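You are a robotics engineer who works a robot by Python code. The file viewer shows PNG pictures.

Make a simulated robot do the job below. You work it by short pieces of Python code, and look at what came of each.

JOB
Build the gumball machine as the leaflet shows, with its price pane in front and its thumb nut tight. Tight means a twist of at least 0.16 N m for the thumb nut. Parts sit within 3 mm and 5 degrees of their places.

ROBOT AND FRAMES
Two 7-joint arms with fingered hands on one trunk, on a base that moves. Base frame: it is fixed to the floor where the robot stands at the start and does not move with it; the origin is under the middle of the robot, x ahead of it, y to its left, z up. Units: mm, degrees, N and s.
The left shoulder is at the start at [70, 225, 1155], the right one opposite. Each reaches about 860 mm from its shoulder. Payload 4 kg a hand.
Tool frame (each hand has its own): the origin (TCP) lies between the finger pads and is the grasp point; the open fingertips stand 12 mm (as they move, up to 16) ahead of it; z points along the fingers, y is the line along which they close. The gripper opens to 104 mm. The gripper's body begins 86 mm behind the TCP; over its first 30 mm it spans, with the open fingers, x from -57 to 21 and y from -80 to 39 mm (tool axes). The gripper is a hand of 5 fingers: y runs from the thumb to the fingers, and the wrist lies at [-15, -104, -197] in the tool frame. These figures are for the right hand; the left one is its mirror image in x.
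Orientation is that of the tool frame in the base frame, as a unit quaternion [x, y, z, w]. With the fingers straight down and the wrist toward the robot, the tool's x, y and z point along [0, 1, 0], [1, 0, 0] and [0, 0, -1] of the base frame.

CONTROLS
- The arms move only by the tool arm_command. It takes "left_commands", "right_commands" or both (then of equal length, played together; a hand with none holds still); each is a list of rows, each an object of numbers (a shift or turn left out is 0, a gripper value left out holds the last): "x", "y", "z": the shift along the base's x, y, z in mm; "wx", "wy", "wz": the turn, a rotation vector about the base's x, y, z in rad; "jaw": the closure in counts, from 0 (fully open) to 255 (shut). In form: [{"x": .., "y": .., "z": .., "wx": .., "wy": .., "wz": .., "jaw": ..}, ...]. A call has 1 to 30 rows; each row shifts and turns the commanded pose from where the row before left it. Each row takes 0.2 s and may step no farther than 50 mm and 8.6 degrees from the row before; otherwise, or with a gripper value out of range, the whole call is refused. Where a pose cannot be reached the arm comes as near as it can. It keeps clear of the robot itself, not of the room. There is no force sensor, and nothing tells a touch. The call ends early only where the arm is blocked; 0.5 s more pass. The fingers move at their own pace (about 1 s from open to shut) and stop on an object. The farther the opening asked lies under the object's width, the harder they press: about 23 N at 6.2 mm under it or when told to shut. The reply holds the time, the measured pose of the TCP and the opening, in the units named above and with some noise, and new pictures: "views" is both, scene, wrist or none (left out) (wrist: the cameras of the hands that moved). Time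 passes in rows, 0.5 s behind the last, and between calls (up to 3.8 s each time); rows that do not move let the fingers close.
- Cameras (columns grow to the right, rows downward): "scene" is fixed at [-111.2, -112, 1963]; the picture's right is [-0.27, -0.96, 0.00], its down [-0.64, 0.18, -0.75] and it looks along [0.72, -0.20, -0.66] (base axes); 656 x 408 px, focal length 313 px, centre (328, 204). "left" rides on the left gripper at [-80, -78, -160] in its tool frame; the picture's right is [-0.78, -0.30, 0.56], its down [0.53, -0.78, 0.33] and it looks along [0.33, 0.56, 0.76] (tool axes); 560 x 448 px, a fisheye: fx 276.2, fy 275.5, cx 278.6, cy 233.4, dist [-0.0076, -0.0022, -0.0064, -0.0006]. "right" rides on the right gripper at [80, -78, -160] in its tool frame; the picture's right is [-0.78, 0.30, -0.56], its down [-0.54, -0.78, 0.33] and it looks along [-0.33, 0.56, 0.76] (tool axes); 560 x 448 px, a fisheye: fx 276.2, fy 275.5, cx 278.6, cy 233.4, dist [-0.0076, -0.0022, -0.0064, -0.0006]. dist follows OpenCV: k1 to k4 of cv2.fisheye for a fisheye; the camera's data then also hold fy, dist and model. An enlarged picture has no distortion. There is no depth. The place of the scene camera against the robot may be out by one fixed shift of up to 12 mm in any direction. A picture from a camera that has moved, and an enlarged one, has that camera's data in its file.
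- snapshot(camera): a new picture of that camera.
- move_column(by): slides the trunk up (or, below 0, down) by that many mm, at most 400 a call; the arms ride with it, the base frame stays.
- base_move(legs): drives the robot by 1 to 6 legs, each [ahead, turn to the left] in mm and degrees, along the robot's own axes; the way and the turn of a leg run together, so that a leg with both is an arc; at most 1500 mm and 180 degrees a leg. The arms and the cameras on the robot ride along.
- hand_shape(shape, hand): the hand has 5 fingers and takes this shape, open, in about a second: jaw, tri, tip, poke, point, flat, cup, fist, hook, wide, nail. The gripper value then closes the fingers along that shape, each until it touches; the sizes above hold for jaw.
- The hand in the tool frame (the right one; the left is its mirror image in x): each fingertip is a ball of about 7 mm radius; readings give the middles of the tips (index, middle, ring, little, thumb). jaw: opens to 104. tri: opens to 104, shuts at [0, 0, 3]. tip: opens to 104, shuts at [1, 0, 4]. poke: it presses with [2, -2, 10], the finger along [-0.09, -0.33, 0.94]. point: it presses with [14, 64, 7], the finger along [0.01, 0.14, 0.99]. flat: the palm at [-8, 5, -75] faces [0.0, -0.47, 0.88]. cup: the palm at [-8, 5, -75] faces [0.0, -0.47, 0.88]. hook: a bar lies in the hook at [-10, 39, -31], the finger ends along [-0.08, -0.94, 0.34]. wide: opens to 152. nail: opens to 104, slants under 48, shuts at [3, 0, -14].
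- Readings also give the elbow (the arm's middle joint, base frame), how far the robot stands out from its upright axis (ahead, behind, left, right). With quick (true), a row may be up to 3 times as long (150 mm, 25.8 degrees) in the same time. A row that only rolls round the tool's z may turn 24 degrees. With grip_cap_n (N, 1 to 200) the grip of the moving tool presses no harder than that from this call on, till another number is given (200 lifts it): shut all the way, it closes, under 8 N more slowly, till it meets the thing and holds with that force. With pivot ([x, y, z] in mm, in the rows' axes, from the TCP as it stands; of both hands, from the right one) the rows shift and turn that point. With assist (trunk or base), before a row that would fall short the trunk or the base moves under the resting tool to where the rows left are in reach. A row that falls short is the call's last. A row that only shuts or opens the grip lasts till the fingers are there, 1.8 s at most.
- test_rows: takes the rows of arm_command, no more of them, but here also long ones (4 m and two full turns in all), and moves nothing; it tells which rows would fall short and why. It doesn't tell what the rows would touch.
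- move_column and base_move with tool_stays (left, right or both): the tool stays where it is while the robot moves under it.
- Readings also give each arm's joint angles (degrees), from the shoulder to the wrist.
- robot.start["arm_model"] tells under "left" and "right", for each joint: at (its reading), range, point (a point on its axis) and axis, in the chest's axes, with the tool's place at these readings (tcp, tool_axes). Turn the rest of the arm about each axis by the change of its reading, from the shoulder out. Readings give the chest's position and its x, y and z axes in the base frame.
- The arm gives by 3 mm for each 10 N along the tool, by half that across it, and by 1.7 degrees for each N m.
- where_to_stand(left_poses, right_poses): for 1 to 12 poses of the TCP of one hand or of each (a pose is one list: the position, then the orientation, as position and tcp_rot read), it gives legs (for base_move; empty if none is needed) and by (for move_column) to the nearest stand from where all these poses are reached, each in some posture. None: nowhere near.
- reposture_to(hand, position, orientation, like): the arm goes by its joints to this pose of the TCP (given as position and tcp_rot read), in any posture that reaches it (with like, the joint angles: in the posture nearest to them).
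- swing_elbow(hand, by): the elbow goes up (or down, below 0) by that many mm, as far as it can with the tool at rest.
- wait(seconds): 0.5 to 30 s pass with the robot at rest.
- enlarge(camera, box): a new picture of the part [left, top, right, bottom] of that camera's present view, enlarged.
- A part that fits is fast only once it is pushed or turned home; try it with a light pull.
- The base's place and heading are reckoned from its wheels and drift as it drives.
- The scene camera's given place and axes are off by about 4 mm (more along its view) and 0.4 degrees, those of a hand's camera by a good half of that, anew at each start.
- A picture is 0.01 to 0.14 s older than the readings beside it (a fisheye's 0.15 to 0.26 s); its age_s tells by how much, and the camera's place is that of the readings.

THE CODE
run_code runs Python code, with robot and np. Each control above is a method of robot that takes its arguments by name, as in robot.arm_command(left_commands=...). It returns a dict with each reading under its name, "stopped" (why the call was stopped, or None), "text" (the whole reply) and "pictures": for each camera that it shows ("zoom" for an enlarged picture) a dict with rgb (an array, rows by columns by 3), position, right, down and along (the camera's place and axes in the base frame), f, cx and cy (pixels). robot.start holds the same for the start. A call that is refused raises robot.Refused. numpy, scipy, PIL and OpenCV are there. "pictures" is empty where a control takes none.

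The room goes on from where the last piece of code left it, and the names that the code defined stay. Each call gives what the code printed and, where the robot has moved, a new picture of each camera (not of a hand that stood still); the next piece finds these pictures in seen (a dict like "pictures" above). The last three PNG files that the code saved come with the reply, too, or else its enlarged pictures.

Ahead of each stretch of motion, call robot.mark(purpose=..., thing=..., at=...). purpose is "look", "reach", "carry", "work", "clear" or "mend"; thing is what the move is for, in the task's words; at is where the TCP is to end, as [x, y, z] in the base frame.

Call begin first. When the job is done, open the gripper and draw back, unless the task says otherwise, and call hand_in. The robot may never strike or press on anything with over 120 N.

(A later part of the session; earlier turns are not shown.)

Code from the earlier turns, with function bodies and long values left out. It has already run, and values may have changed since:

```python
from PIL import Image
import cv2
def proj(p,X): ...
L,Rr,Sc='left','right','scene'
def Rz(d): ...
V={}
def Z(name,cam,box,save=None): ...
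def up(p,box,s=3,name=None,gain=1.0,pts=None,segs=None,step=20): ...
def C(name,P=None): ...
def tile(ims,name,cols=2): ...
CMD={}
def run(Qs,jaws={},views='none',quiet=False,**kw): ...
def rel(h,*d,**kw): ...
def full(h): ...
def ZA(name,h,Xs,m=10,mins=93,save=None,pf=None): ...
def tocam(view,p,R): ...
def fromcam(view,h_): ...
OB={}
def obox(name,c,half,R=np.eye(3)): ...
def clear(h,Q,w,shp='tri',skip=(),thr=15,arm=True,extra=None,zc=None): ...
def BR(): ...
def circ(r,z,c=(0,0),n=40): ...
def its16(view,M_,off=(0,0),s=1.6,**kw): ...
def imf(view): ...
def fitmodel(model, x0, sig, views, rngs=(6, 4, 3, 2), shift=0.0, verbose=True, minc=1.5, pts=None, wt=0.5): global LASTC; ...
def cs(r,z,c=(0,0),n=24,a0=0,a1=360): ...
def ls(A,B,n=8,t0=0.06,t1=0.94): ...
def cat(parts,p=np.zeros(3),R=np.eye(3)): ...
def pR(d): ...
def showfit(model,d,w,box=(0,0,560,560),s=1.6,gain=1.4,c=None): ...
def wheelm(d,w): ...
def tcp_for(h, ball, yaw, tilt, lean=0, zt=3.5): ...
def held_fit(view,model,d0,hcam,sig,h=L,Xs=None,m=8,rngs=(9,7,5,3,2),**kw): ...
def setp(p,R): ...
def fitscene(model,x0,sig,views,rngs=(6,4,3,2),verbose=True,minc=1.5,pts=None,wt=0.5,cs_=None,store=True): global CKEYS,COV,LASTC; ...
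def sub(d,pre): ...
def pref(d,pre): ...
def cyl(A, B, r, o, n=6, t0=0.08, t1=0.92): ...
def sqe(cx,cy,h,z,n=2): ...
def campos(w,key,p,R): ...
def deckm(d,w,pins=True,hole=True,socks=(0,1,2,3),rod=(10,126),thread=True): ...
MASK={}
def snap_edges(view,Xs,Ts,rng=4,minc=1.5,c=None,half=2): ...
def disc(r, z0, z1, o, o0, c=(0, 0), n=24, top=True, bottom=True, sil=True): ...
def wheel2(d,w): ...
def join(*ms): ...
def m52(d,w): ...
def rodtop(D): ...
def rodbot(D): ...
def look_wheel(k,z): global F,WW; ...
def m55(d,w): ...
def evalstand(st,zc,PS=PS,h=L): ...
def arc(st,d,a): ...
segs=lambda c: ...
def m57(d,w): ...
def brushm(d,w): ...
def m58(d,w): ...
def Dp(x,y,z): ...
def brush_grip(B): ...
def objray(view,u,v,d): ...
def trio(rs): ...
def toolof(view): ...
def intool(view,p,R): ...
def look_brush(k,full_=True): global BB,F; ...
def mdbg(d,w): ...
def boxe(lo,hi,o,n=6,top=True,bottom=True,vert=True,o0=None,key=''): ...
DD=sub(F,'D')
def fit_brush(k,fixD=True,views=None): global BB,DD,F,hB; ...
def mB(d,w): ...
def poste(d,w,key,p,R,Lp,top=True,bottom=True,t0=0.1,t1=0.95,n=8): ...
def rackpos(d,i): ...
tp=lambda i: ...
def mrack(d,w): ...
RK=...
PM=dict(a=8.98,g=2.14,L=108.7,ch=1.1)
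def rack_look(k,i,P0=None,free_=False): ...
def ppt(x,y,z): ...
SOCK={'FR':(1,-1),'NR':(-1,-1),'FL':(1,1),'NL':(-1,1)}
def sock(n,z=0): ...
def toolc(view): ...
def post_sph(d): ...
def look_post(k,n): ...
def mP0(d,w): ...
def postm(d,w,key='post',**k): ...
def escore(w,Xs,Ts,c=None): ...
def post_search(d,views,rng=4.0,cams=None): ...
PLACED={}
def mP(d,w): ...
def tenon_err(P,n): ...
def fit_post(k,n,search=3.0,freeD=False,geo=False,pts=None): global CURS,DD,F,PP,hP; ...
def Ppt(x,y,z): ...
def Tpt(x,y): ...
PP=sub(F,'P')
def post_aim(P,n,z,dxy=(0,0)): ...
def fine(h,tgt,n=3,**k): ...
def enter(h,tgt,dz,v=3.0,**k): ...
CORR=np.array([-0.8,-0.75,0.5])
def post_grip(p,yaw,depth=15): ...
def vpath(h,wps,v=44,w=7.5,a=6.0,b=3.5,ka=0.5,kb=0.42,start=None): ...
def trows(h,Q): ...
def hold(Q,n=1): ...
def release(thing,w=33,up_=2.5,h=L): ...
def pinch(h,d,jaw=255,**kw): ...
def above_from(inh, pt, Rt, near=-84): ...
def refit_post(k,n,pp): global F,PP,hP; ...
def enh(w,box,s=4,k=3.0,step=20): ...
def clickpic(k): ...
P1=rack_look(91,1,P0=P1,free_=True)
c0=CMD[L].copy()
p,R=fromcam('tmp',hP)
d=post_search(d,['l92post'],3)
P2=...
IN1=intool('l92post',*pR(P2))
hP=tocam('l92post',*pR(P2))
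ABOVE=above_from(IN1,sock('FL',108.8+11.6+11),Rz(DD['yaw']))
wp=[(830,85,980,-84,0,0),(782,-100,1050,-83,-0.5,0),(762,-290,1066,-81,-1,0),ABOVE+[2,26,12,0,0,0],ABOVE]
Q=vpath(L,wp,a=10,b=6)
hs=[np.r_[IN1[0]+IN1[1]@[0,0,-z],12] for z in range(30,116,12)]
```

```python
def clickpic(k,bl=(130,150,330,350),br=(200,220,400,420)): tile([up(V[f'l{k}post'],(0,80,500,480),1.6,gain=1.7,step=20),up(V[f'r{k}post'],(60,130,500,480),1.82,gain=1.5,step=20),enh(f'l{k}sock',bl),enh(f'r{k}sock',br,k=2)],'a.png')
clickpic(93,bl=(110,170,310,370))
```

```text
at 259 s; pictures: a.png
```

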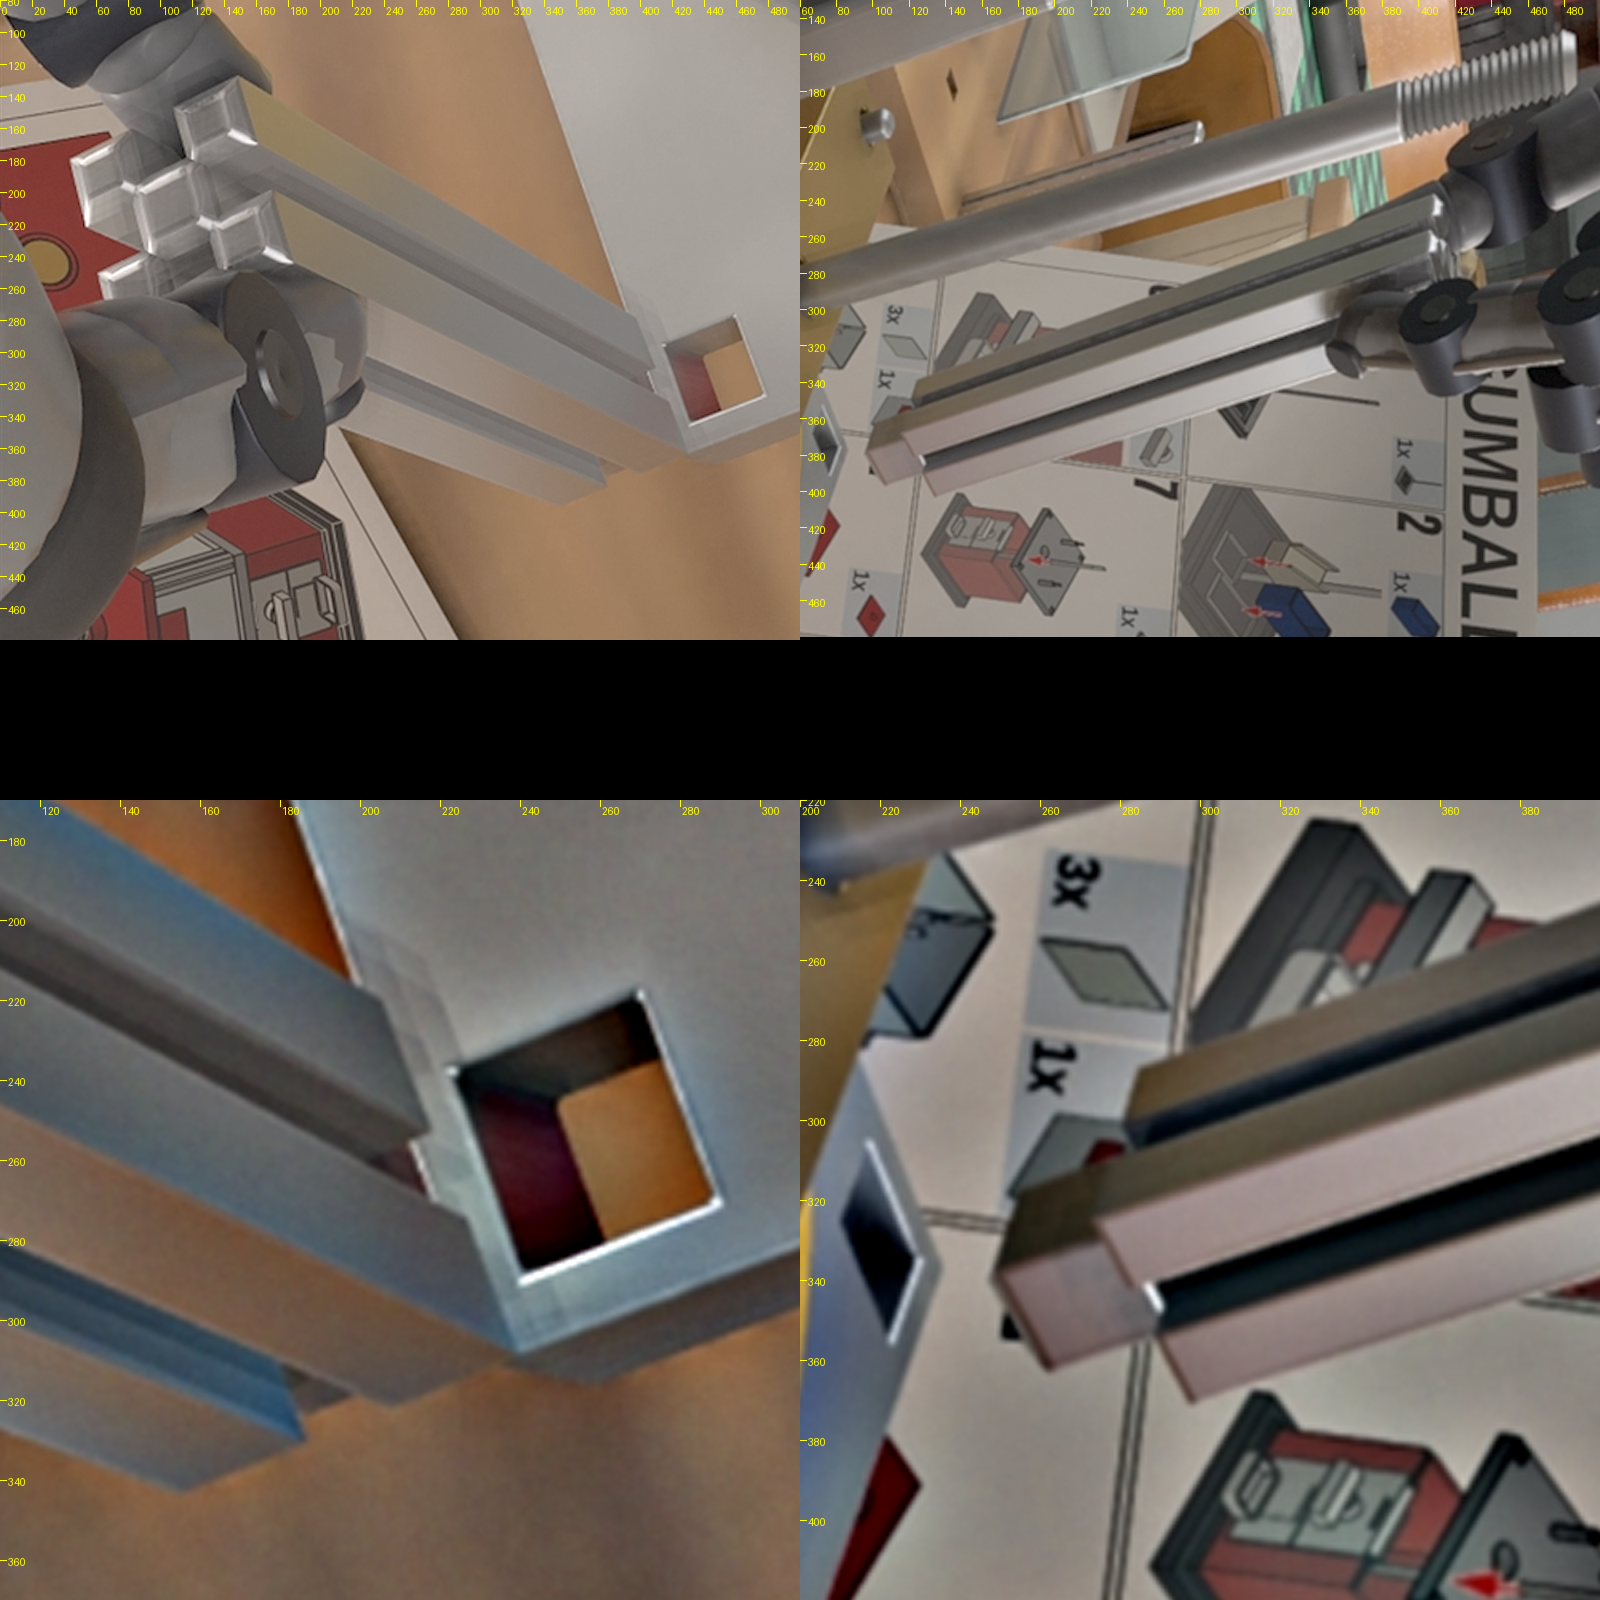

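```python
def clicks(k,top,l3,r5):
    pp=[(f'l{k}post',Ppt(0,0,0),top)]+[(f'l{k}sock',Ppt(*c,1),uv) for c,uv in zip([(-1,-1),(-1,1),(1,1)],l3) if uv]
    return pp+[(f'r{k}sock',fn,uv) for fn,uv in zip([Ppt(-1,-1,1),Ppt(-1,1,1),Ppt(1,-1,1),Tpt(-1,-1),Tpt(1,-1)],r5) if uv]
pp=clicks(93,(107,209),[(205,219.5),(240,308),(155,343)],[(273.5,324.5),(284,287),(298.5,370.5),(249,339),(262,362.5)])
refit_post(93,'FL',pp); print([a.round(3) for a in intool('l93post',*pR(PP))],{k:round(DD[k],2) for k in('x','y','z','yaw')})
```

```text
Px=742.14±0.25 Py=-410.64±0.26 Pz=1048.61±0.23 Prx=2.55±0.12 Pry=-5.89±0.11 Pyaw=7.94±0.31
  cams {'st113left': [0.73, 0.29, 0.39, 0.13, -0.15, 0.22], 'st113right': [-0.05, 0.03, -0.09, 0.07, -0.04, 0.03]} n [49, 63, 54, 56, 46, 58] med 0.39 pts [-0.3 -0.1  0.3  0.6  0.   0.7  0.3  0.5 -0.3  0.9  1.2  0.2 -0.4  0.9 -0.2 -0.6  0.6  0.5]
tenon tip - socket [10.11  5.58  8.7 ] tilt 2.55 -5.89 yaw 2.36
[array([ 0.18, -0.62, -8.03]), array([[ 0.99,  0.06, -0.08],
       [ 0.06, -1.  ,  0.01],
       [-0.08, -0.01, -1.  ]])] {'x': 685.18, 'y': -482.85, 'z': 920.28, 'yaw': 5.57}
at 259 s; pictures: a.png
```

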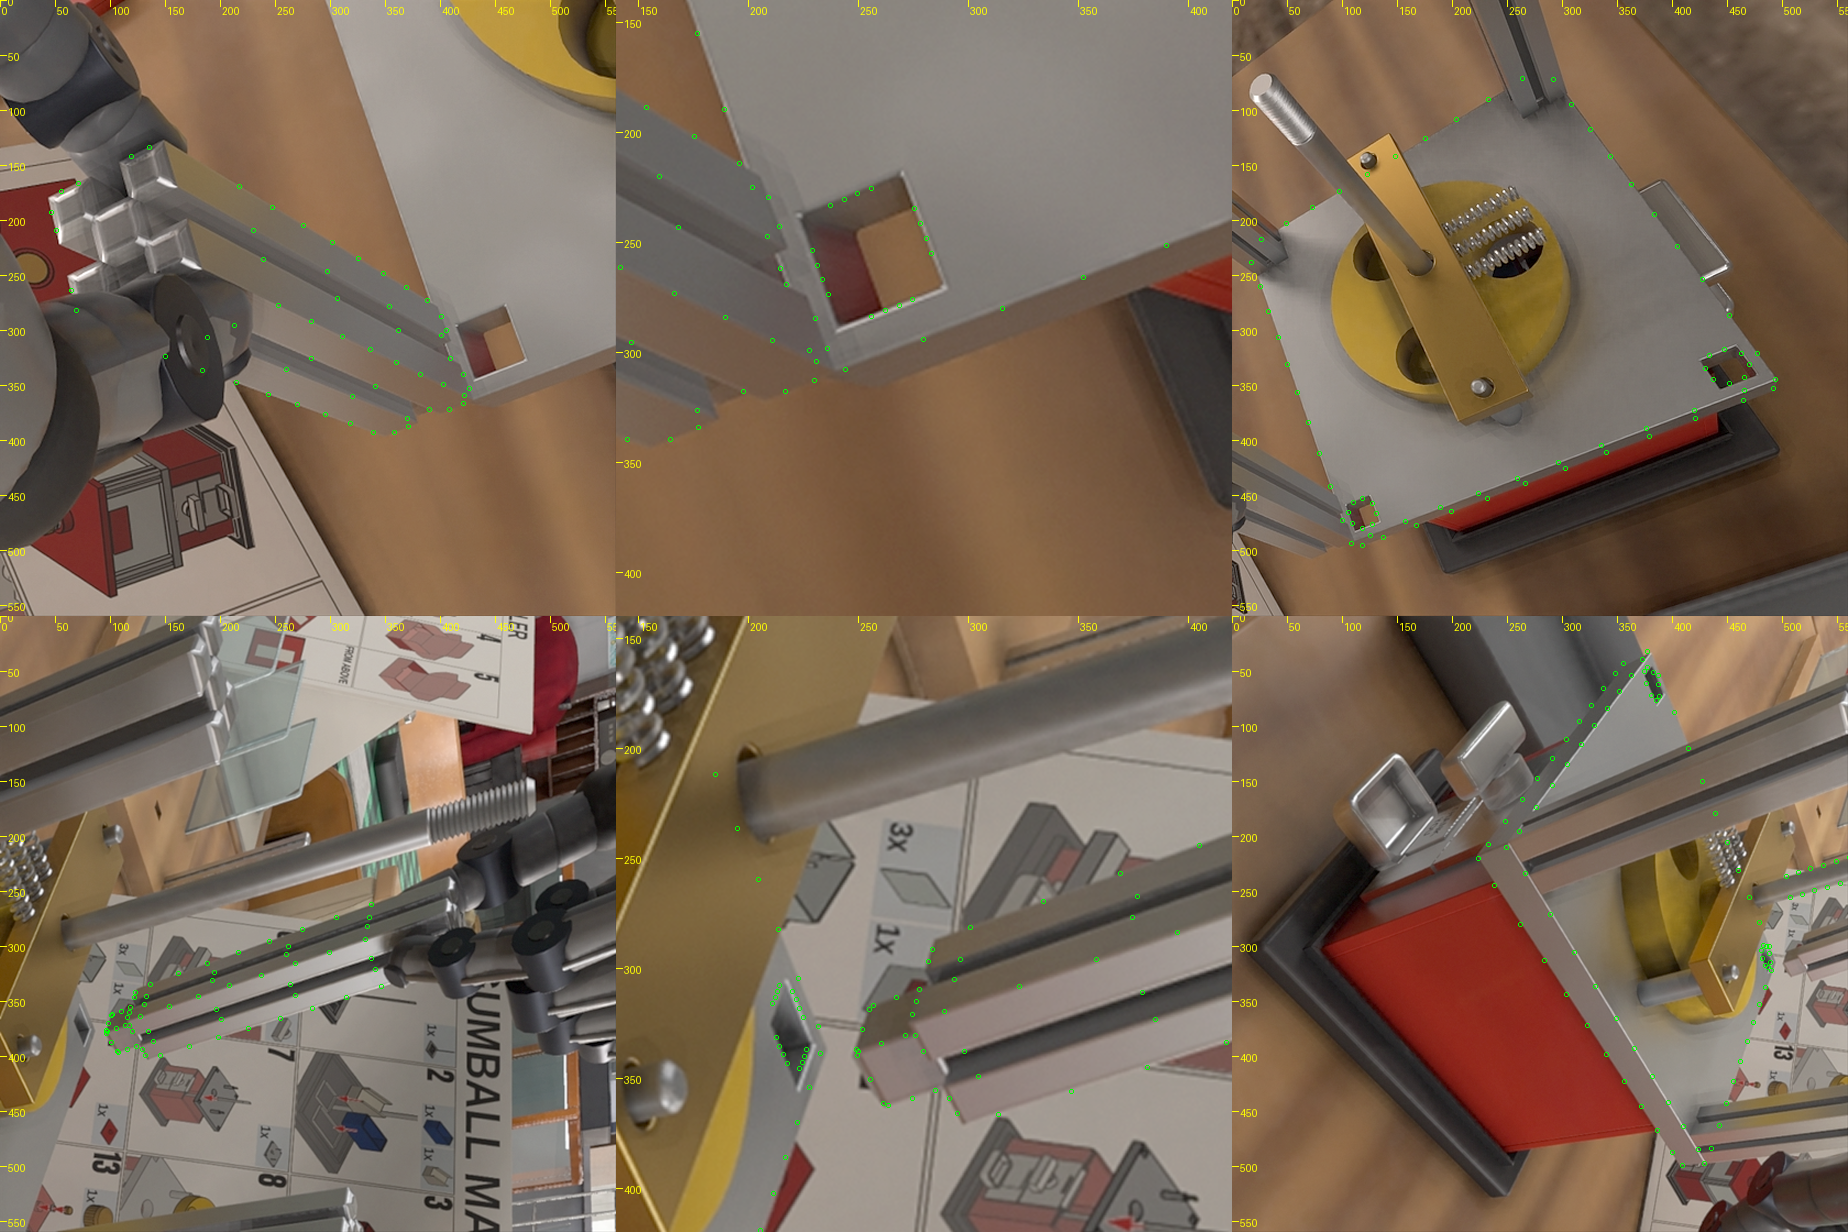

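```python
def hull(w,X_,grow=3):
    U=proj(C(w),np.array(X_,float)); H=cv2.convexHull(U.astype(np.float32))[:,0,:]; c=H.mean(0); return (H+(H-c)/np.linalg.norm(H-c,axis=1)[:,None]*grow).tolist()
def boxpts(p,R,lo,hi): return np.array([(x,y,z) for x in(lo[0],hi[0]) for y in(lo[1],hi[1]) for z in(lo[2],hi[2])])@R.T+p
def mask_deck(w):
    p,R=pR(DD); MASK[w]=[hull(w,boxpts(sock(n),R,(-9,-9,0),(9,9,109))) for n in PLACED if n in SOCK]+[hull(w,boxpts(p,R,(-12,-59,29),(12,59,38))),hull(w,np.array(circ(44,16)+circ(44,0))@R.T+p)]
def mD(d,w): return deckm(d,w,hole=False,rod=None,thread=False,pins=False,socks=[k for k,n in enumerate(('FL','FR','NL','NR')) if n not in PLACED])
def refit_deck(vs):
    global DD
    for w in vs: mask_deck(w)
    DD=fitscene(mD,DD,{**{k:0.02 for k in DD},**dict(x=1.5,y=1.5,z=.6,yaw=1.5)},vs,rngs=(7,5,3,2))
refit_deck(['l93deck','r93deck']); refit_post(93,'FL',pp)
tgt=post_aim(PP,'FL',8); print(tgt.round(2))
fine(L,tgt,n=4)
e=fit_post(94,'FL',search=3); print([a.round(3) for a in intool('l94post',*pR(PP))])
```

```text
x=685.20±0.63 y=-483.03±0.63 z=920.60±0.47 yaw=5.02±0.15
  cams {'st113left': [0.33, 0.08, 0.17, 0.0, -0.09, -0.03], 'st113right': [0.08, 0.1, 0.08, 0.03, -0.02, 0.02]} n [61, 53] med 0.24 pts 
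Px=742.47±0.26 Py=-411.24±0.26 Pz=1048.98±0.23 Prx=2.53±0.12 Pry=-5.97±0.10 Pyaw=7.72±0.30
  cams {'st113left': [0.42, 0.13, 0.33, 0.01, -0.11, 0.03], 'st113right': [-0.06, 0.04, -0.34, 0.15, -0.07, -0.02]} n [50, 62, 55, 47, 55, 56] med 0.36 pts [-0.4 -0.1  0.5  0.6  0.1  0.8  0.4  0.6 -0.2  0.9  1.3  0.3 -0.3  1.  -0.2 -0.5  0.7  0.7]
tenon tip - socket [9.91 5.69 8.78] tilt 2.53 -5.97 yaw 2.7
[ 743.3  -411.53 1040.14  -81.7     4.52    0.16]
left at [ 743.6 -412.8 1040.3  -81.5    4.4    0.4] err [ 0.3 -1.3  0.2  0.2 -0.1  0.2] w 10.6 q [ 95.  47. -97. 121.  92. -48.   6.] elb [ 719.    2. 1261.] zc 1239.9
search [2644.2    0.6   -1.2]
Px=744.59±0.25 Py=-410.51±0.26 Pz=1048.76±0.25 Prx=0.15±0.13 Pry=-1.95±0.11 Pyaw=4.59±0.33
  cams {'st114left': [-0.48, 0.14, -0.23, 0.07, 0.11, -0.05], 'st114right': [0.08, -0.05, -0.02, 0.01, -0.02, 0.03]} n [49, 58, 59, 48, 56, 70] med 0.19 pts 
tenon tip - socket [3.62 1.44 7.86] tilt 0.15 -1.95 yaw -0.43
[array([-0.41, -1.02, -8.88]), array([[ 0.99,  0.07, -0.11],
       [ 0.07, -1.  ,  0.01],
       [-0.11, -0.01, -0.99]])]
at 260 s; pictures: scene, left, a.png
```

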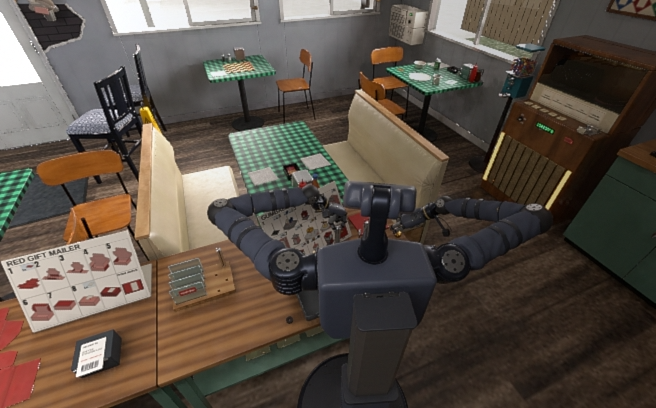

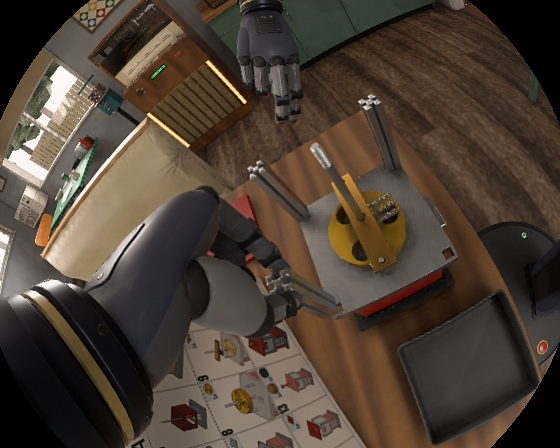

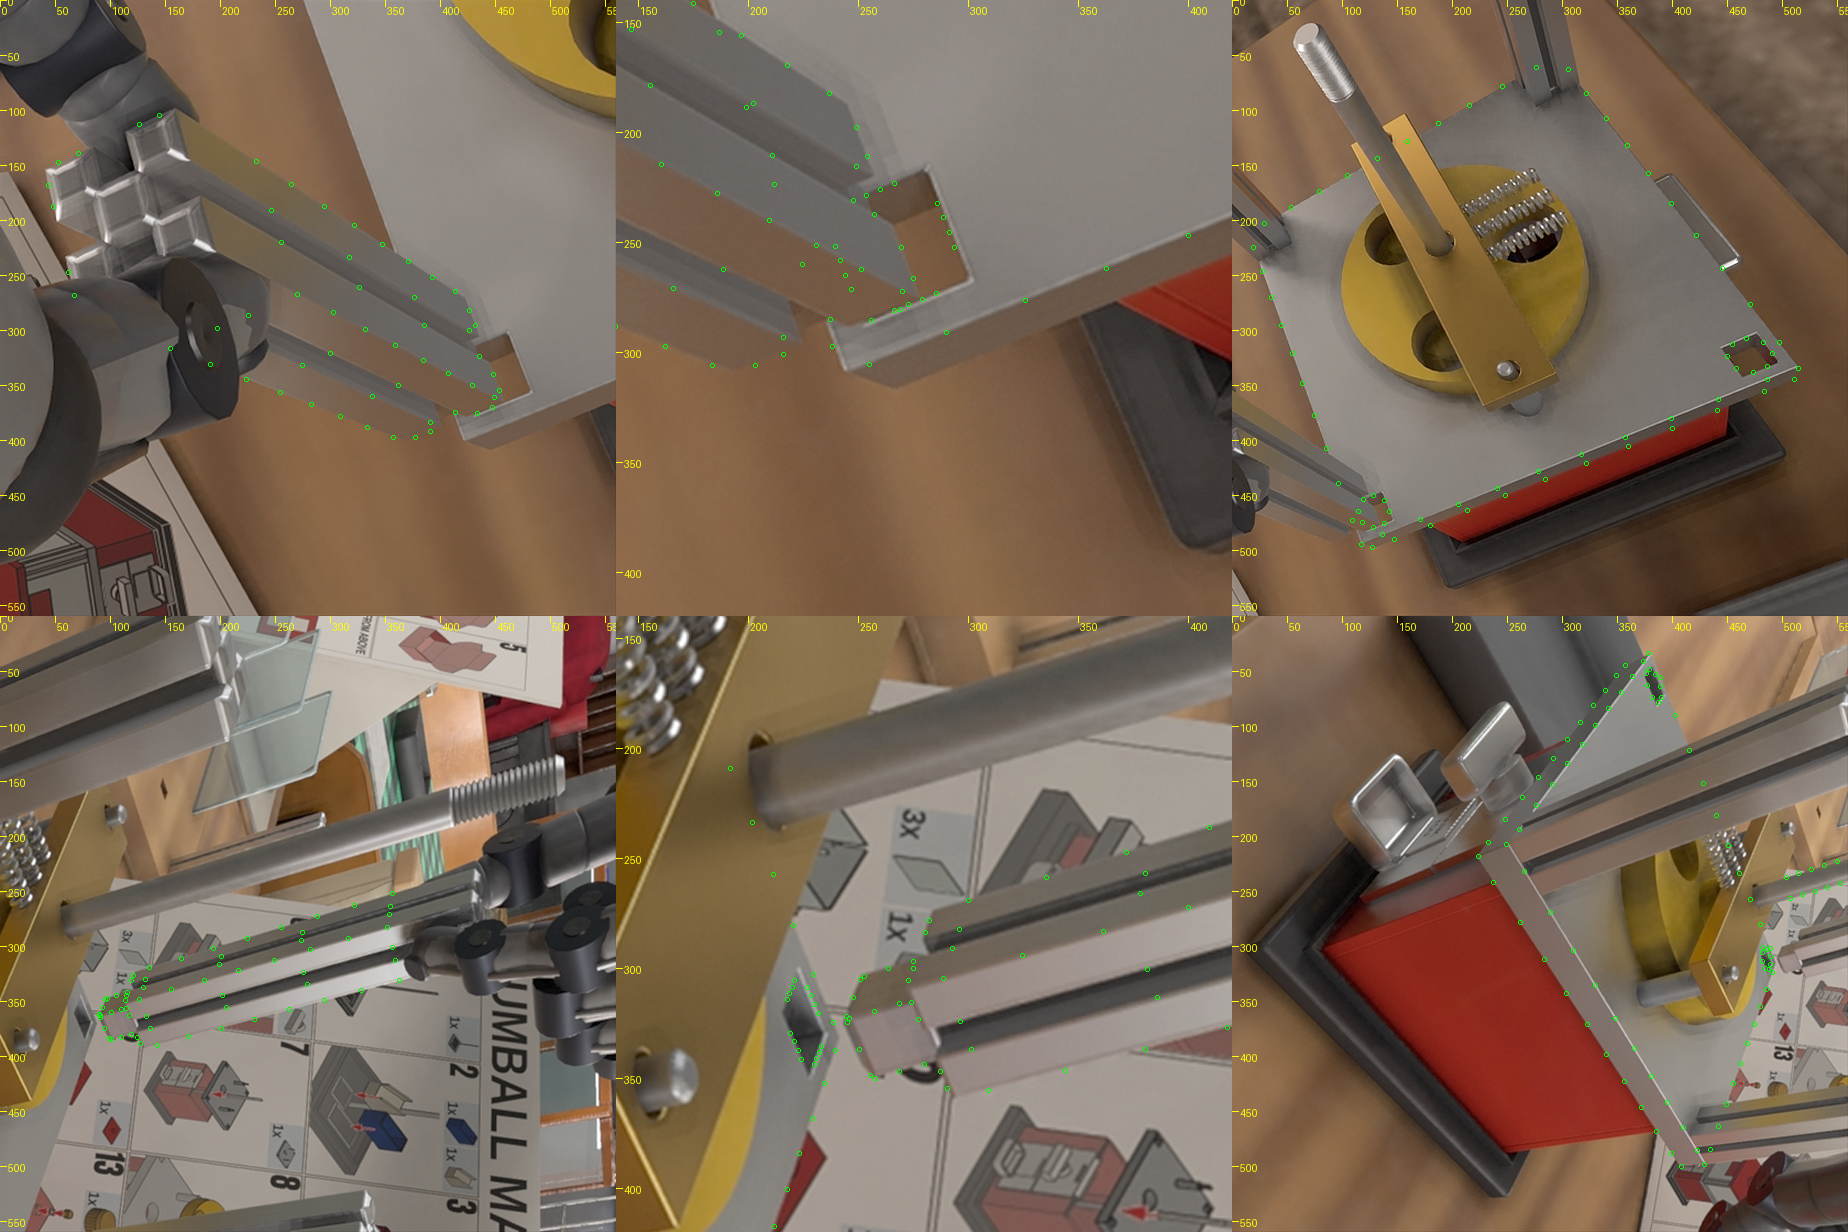

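```python
tgt=post_aim(PP,'FL',4.5); print(tgt.round(2))
fine(L,tgt,n=3)
e=fit_post(95,'FL',search=2.1); print([a.round(3) for a in intool('l95post',*pR(PP))])
```

```text
[ 743.43 -412.57 1036.9   -81.27    6.47    0.03]
left at [ 743.9 -413.  1036.2  -81.5    6.2    0.3] err [ 0.5 -0.4 -0.7 -0.2 -0.2  0.3] w 10.6 q [ 94.  47. -96. 120.  94. -48.   5.] elb [ 719.    2. 1254.] zc 1239.9
search [2820.6    0.3   -0.3]
Px=744.97±0.25 Py=-411.47±0.27 Pz=1046.20±0.31 Prx=0.07±0.14 Pry=-0.33±0.12 Pyaw=4.60±0.37
  cams {'st115left': [-0.01, 0.26, -0.38, 0.1, -0.01, 0.01], 'st115right': [0.04, -0.0, -0.01, 0.02, -0.01, 0.01]} n [44, 56, 55, 48, 57, 72] med 0.23 pts 
tenon tip - socket [0.6  0.3  5.23] tilt 0.07 -0.33 yaw -0.42
[array([-0.41, -1.22, -8.05]), array([[ 0.99,  0.07, -0.11],
       [ 0.07, -1.  ,  0.  ],
       [-0.11, -0.01, -0.99]])]
at 261 s; pictures: scene, a.png
```

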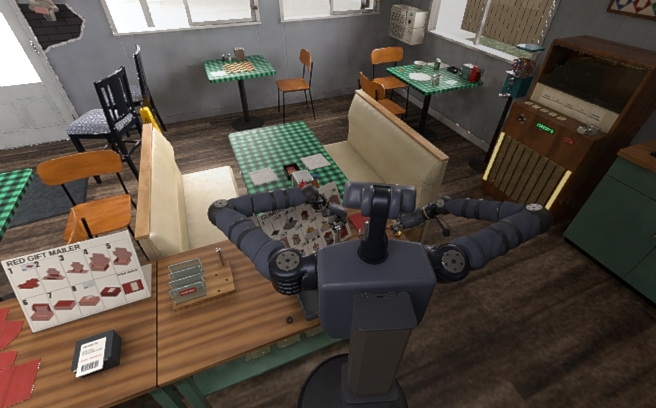

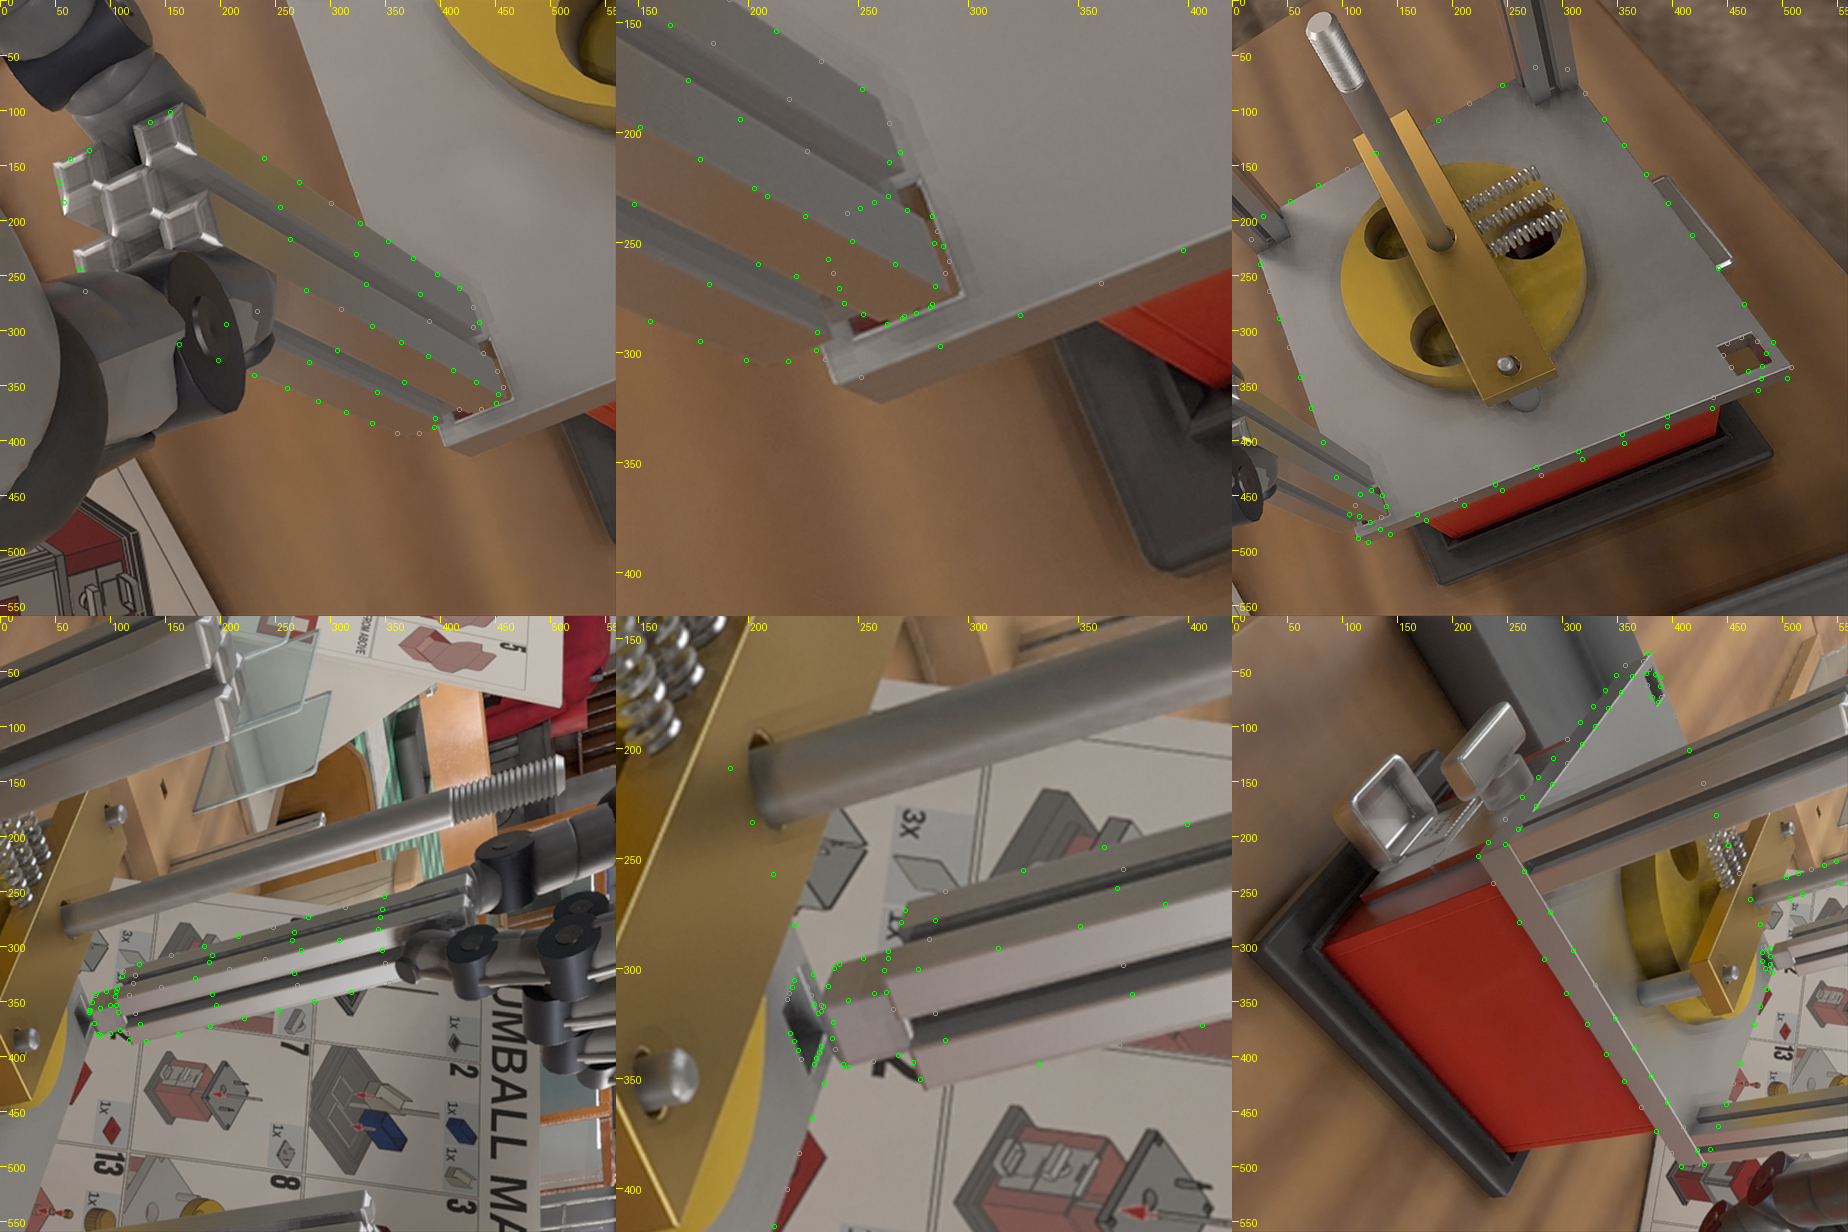

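```python
tgt=post_aim(PP,'FL',4,dxy=(-0.1,0)); print(tgt.round(2))
enter(L,tgt,9)
e=fit_post(96,'FL',search=1.2)
```

```text
[ 743.32 -412.64 1035.68  -80.85    6.81    0.05]
left at [ 743.3 -414.2 1027.3  -81.     6.7    0.1] err [-0.  -1.6  0.6 -0.2 -0.1 -0. ] w 10.6 q [ 93.  47. -97. 120.  93. -47.   5.] elb [ 720.    4. 1250.] zc 1239.9
search [2628.6    0.    -0.3]
Px=744.44±0.26 Py=-412.04±0.28 Pz=1035.87±0.24 Prx=0.07±0.14 Pry=-0.24±0.12 Pyaw=4.66±0.36
  cams {'st116left': [-0.22, 0.11, -0.78, 0.07, -0.05, 0.04], 'st116right': [0.15, -0.08, 0.27, 0.0, 0.0, 0.06]} n [42, 47, 51, 51, 62, 72] med 0.25 pts 
tenon tip - socket [-0.14 -0.27 -5.1 ] tilt 0.07 -0.24 yaw -0.36
at 262 s; pictures: scene, left, a.png
```

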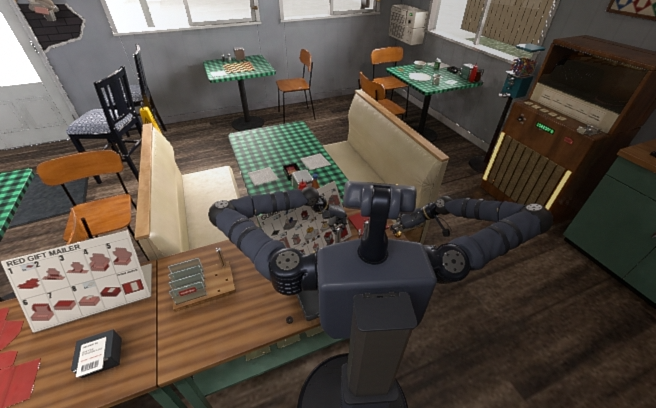

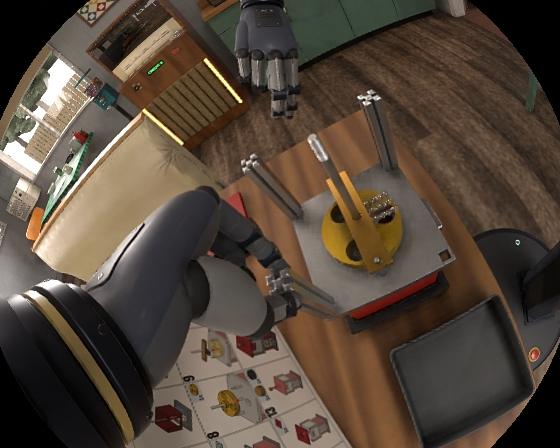

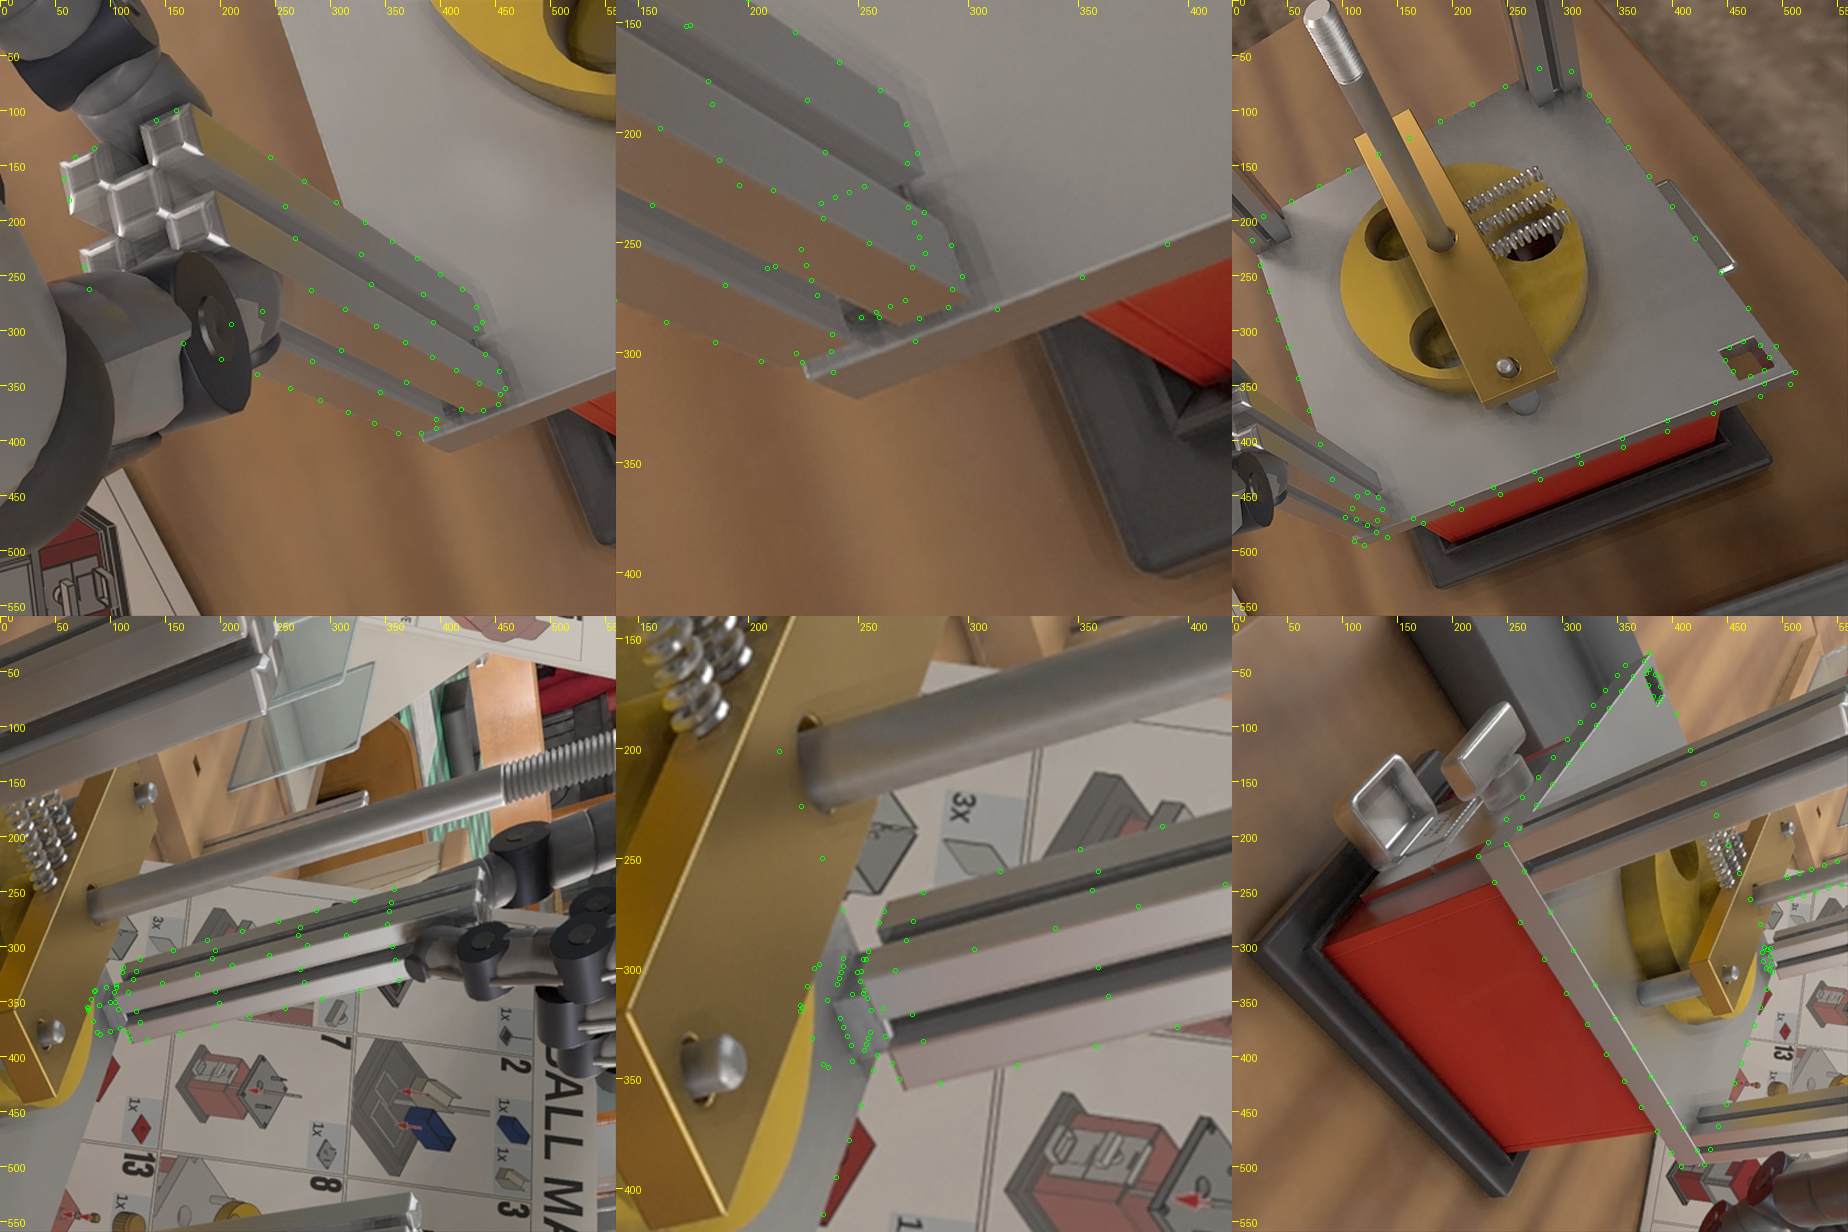

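```python
fine(L,CMD[L]+[0.1,0.1,-7.9,0,0,0],n=3)
e=fit_post(97,'FL',search=0.9)
if e[2]<-10.4:
    PLACED['FL']=dict(PP); obox('pFL',sock('FL',54.5),(9,9,54.5),Rz(DD['yaw']))
    GP=post_grip(np.array([RK['x3'],RK['y3'],909.6])+CORR+[0,0.6,0],5.8); print(GP.round(1))
    c0=CMD[L]+[0,0,1.2,0,0,0]
    wp=[c0+[0,1,30,0,0,0],(765,-290,1064,-83,4,0),(805,-70,1025,-84,1,0),GP+[-22,-22,68,0,0,0],GP+[0,0,24,0,0,0],GP]
    Q=vpath(L,wp,start=c0); clear(L,Q,34,shp='tip',thr=30)
    if trows(L,Q):
        release('third post',w=35,up_=1.2)
        robot.mark(purpose='reach',thing='fourth post',at=GP[:3].tolist())
        run({L:hold(Q)})
        Image.open('a.png').save('c.png')
        P1=rack_look(98,3); Z('r98deck',Rr,(130,50,350,270),'b.png'); Z('l98pane',L,(250,290,500,448))
```

```text
left at [ 744.9 -414.  1019.6  -81.     6.7    0.1] err [ 1.5 -1.5  0.8 -0.2 -0.1 -0. ] w 12.3 q [ 92.  47. -97. 119.  92. -47.   5.] elb [ 723.    3. 1245.] zc 1240.0
search [2599.9   -0.     0.3]
Px=744.86±0.26 Py=-411.92±0.27 Pz=1029.30±0.33 Prx=-0.01±0.14 Pry=-0.04±0.12 Pyaw=4.57±0.37
  cams {'st117left': [0.08, 0.02, -0.26, 0.03, -0.06, 0.06], 'st117right': [0.06, -0.11, 0.0, 0.01, -0.02, 0.03]} n [48, 45, 54, 30, 46, 67] med 0.26 pts 
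tenon tip - socket [ -0.13  -0.32 -11.67] tilt -0.01 -0.04 yaw -0.45
[891.6  88.8 898.4 -84.2   0.    0. ]
clear: thumb/pFL 7@0, thumb/post3 8@18, fing/post3 8@18, fing/pFL 9@0, curl/post3 17@20, curl/pFL 25@0
21 every row is in reach
left at [ 743.6 -412.8 1020.   -81.     6.7    0.1] err [ 0.2 -0.3  0.  -0.2 -0.1 -0. ] w 38.8 q [ 92.  47. -97. 119.  92. -47.   5.] elb [ 723.    3. 1245.] zc 1239.9

left at [892.4  89.3 899.7 -84.2  -0.1   0.3] err [ 0.8  0.5  1.3  0.  -0.1  0.3] w 39.0 q [  73.   72.  -96.   48.  140.  -78. -108.] elb [ 614.  109. 1202.] zc 1238.9
x=892.03±0.47 y=88.62±0.39 z=909.33±0.76 yaw=6.57±0.65 rx=-0.13±0.16 ry=-0.25±0.18
  cams {'st119left': [-0.0, -0.0, -0.0, 0.0, -0.0, 0.0]} n [43] med 0.36 pts 
in tool: grip point [0.12 0.07 4.23] axis [-0.  0. -1.] x [ 1.   -0.01 -0.  ] tips [0.2, 25.3, 3.9] [-0.2, -26.3, 3.1]
at 270 s; pictures: scene, left, c.png, a.png, b.png
```

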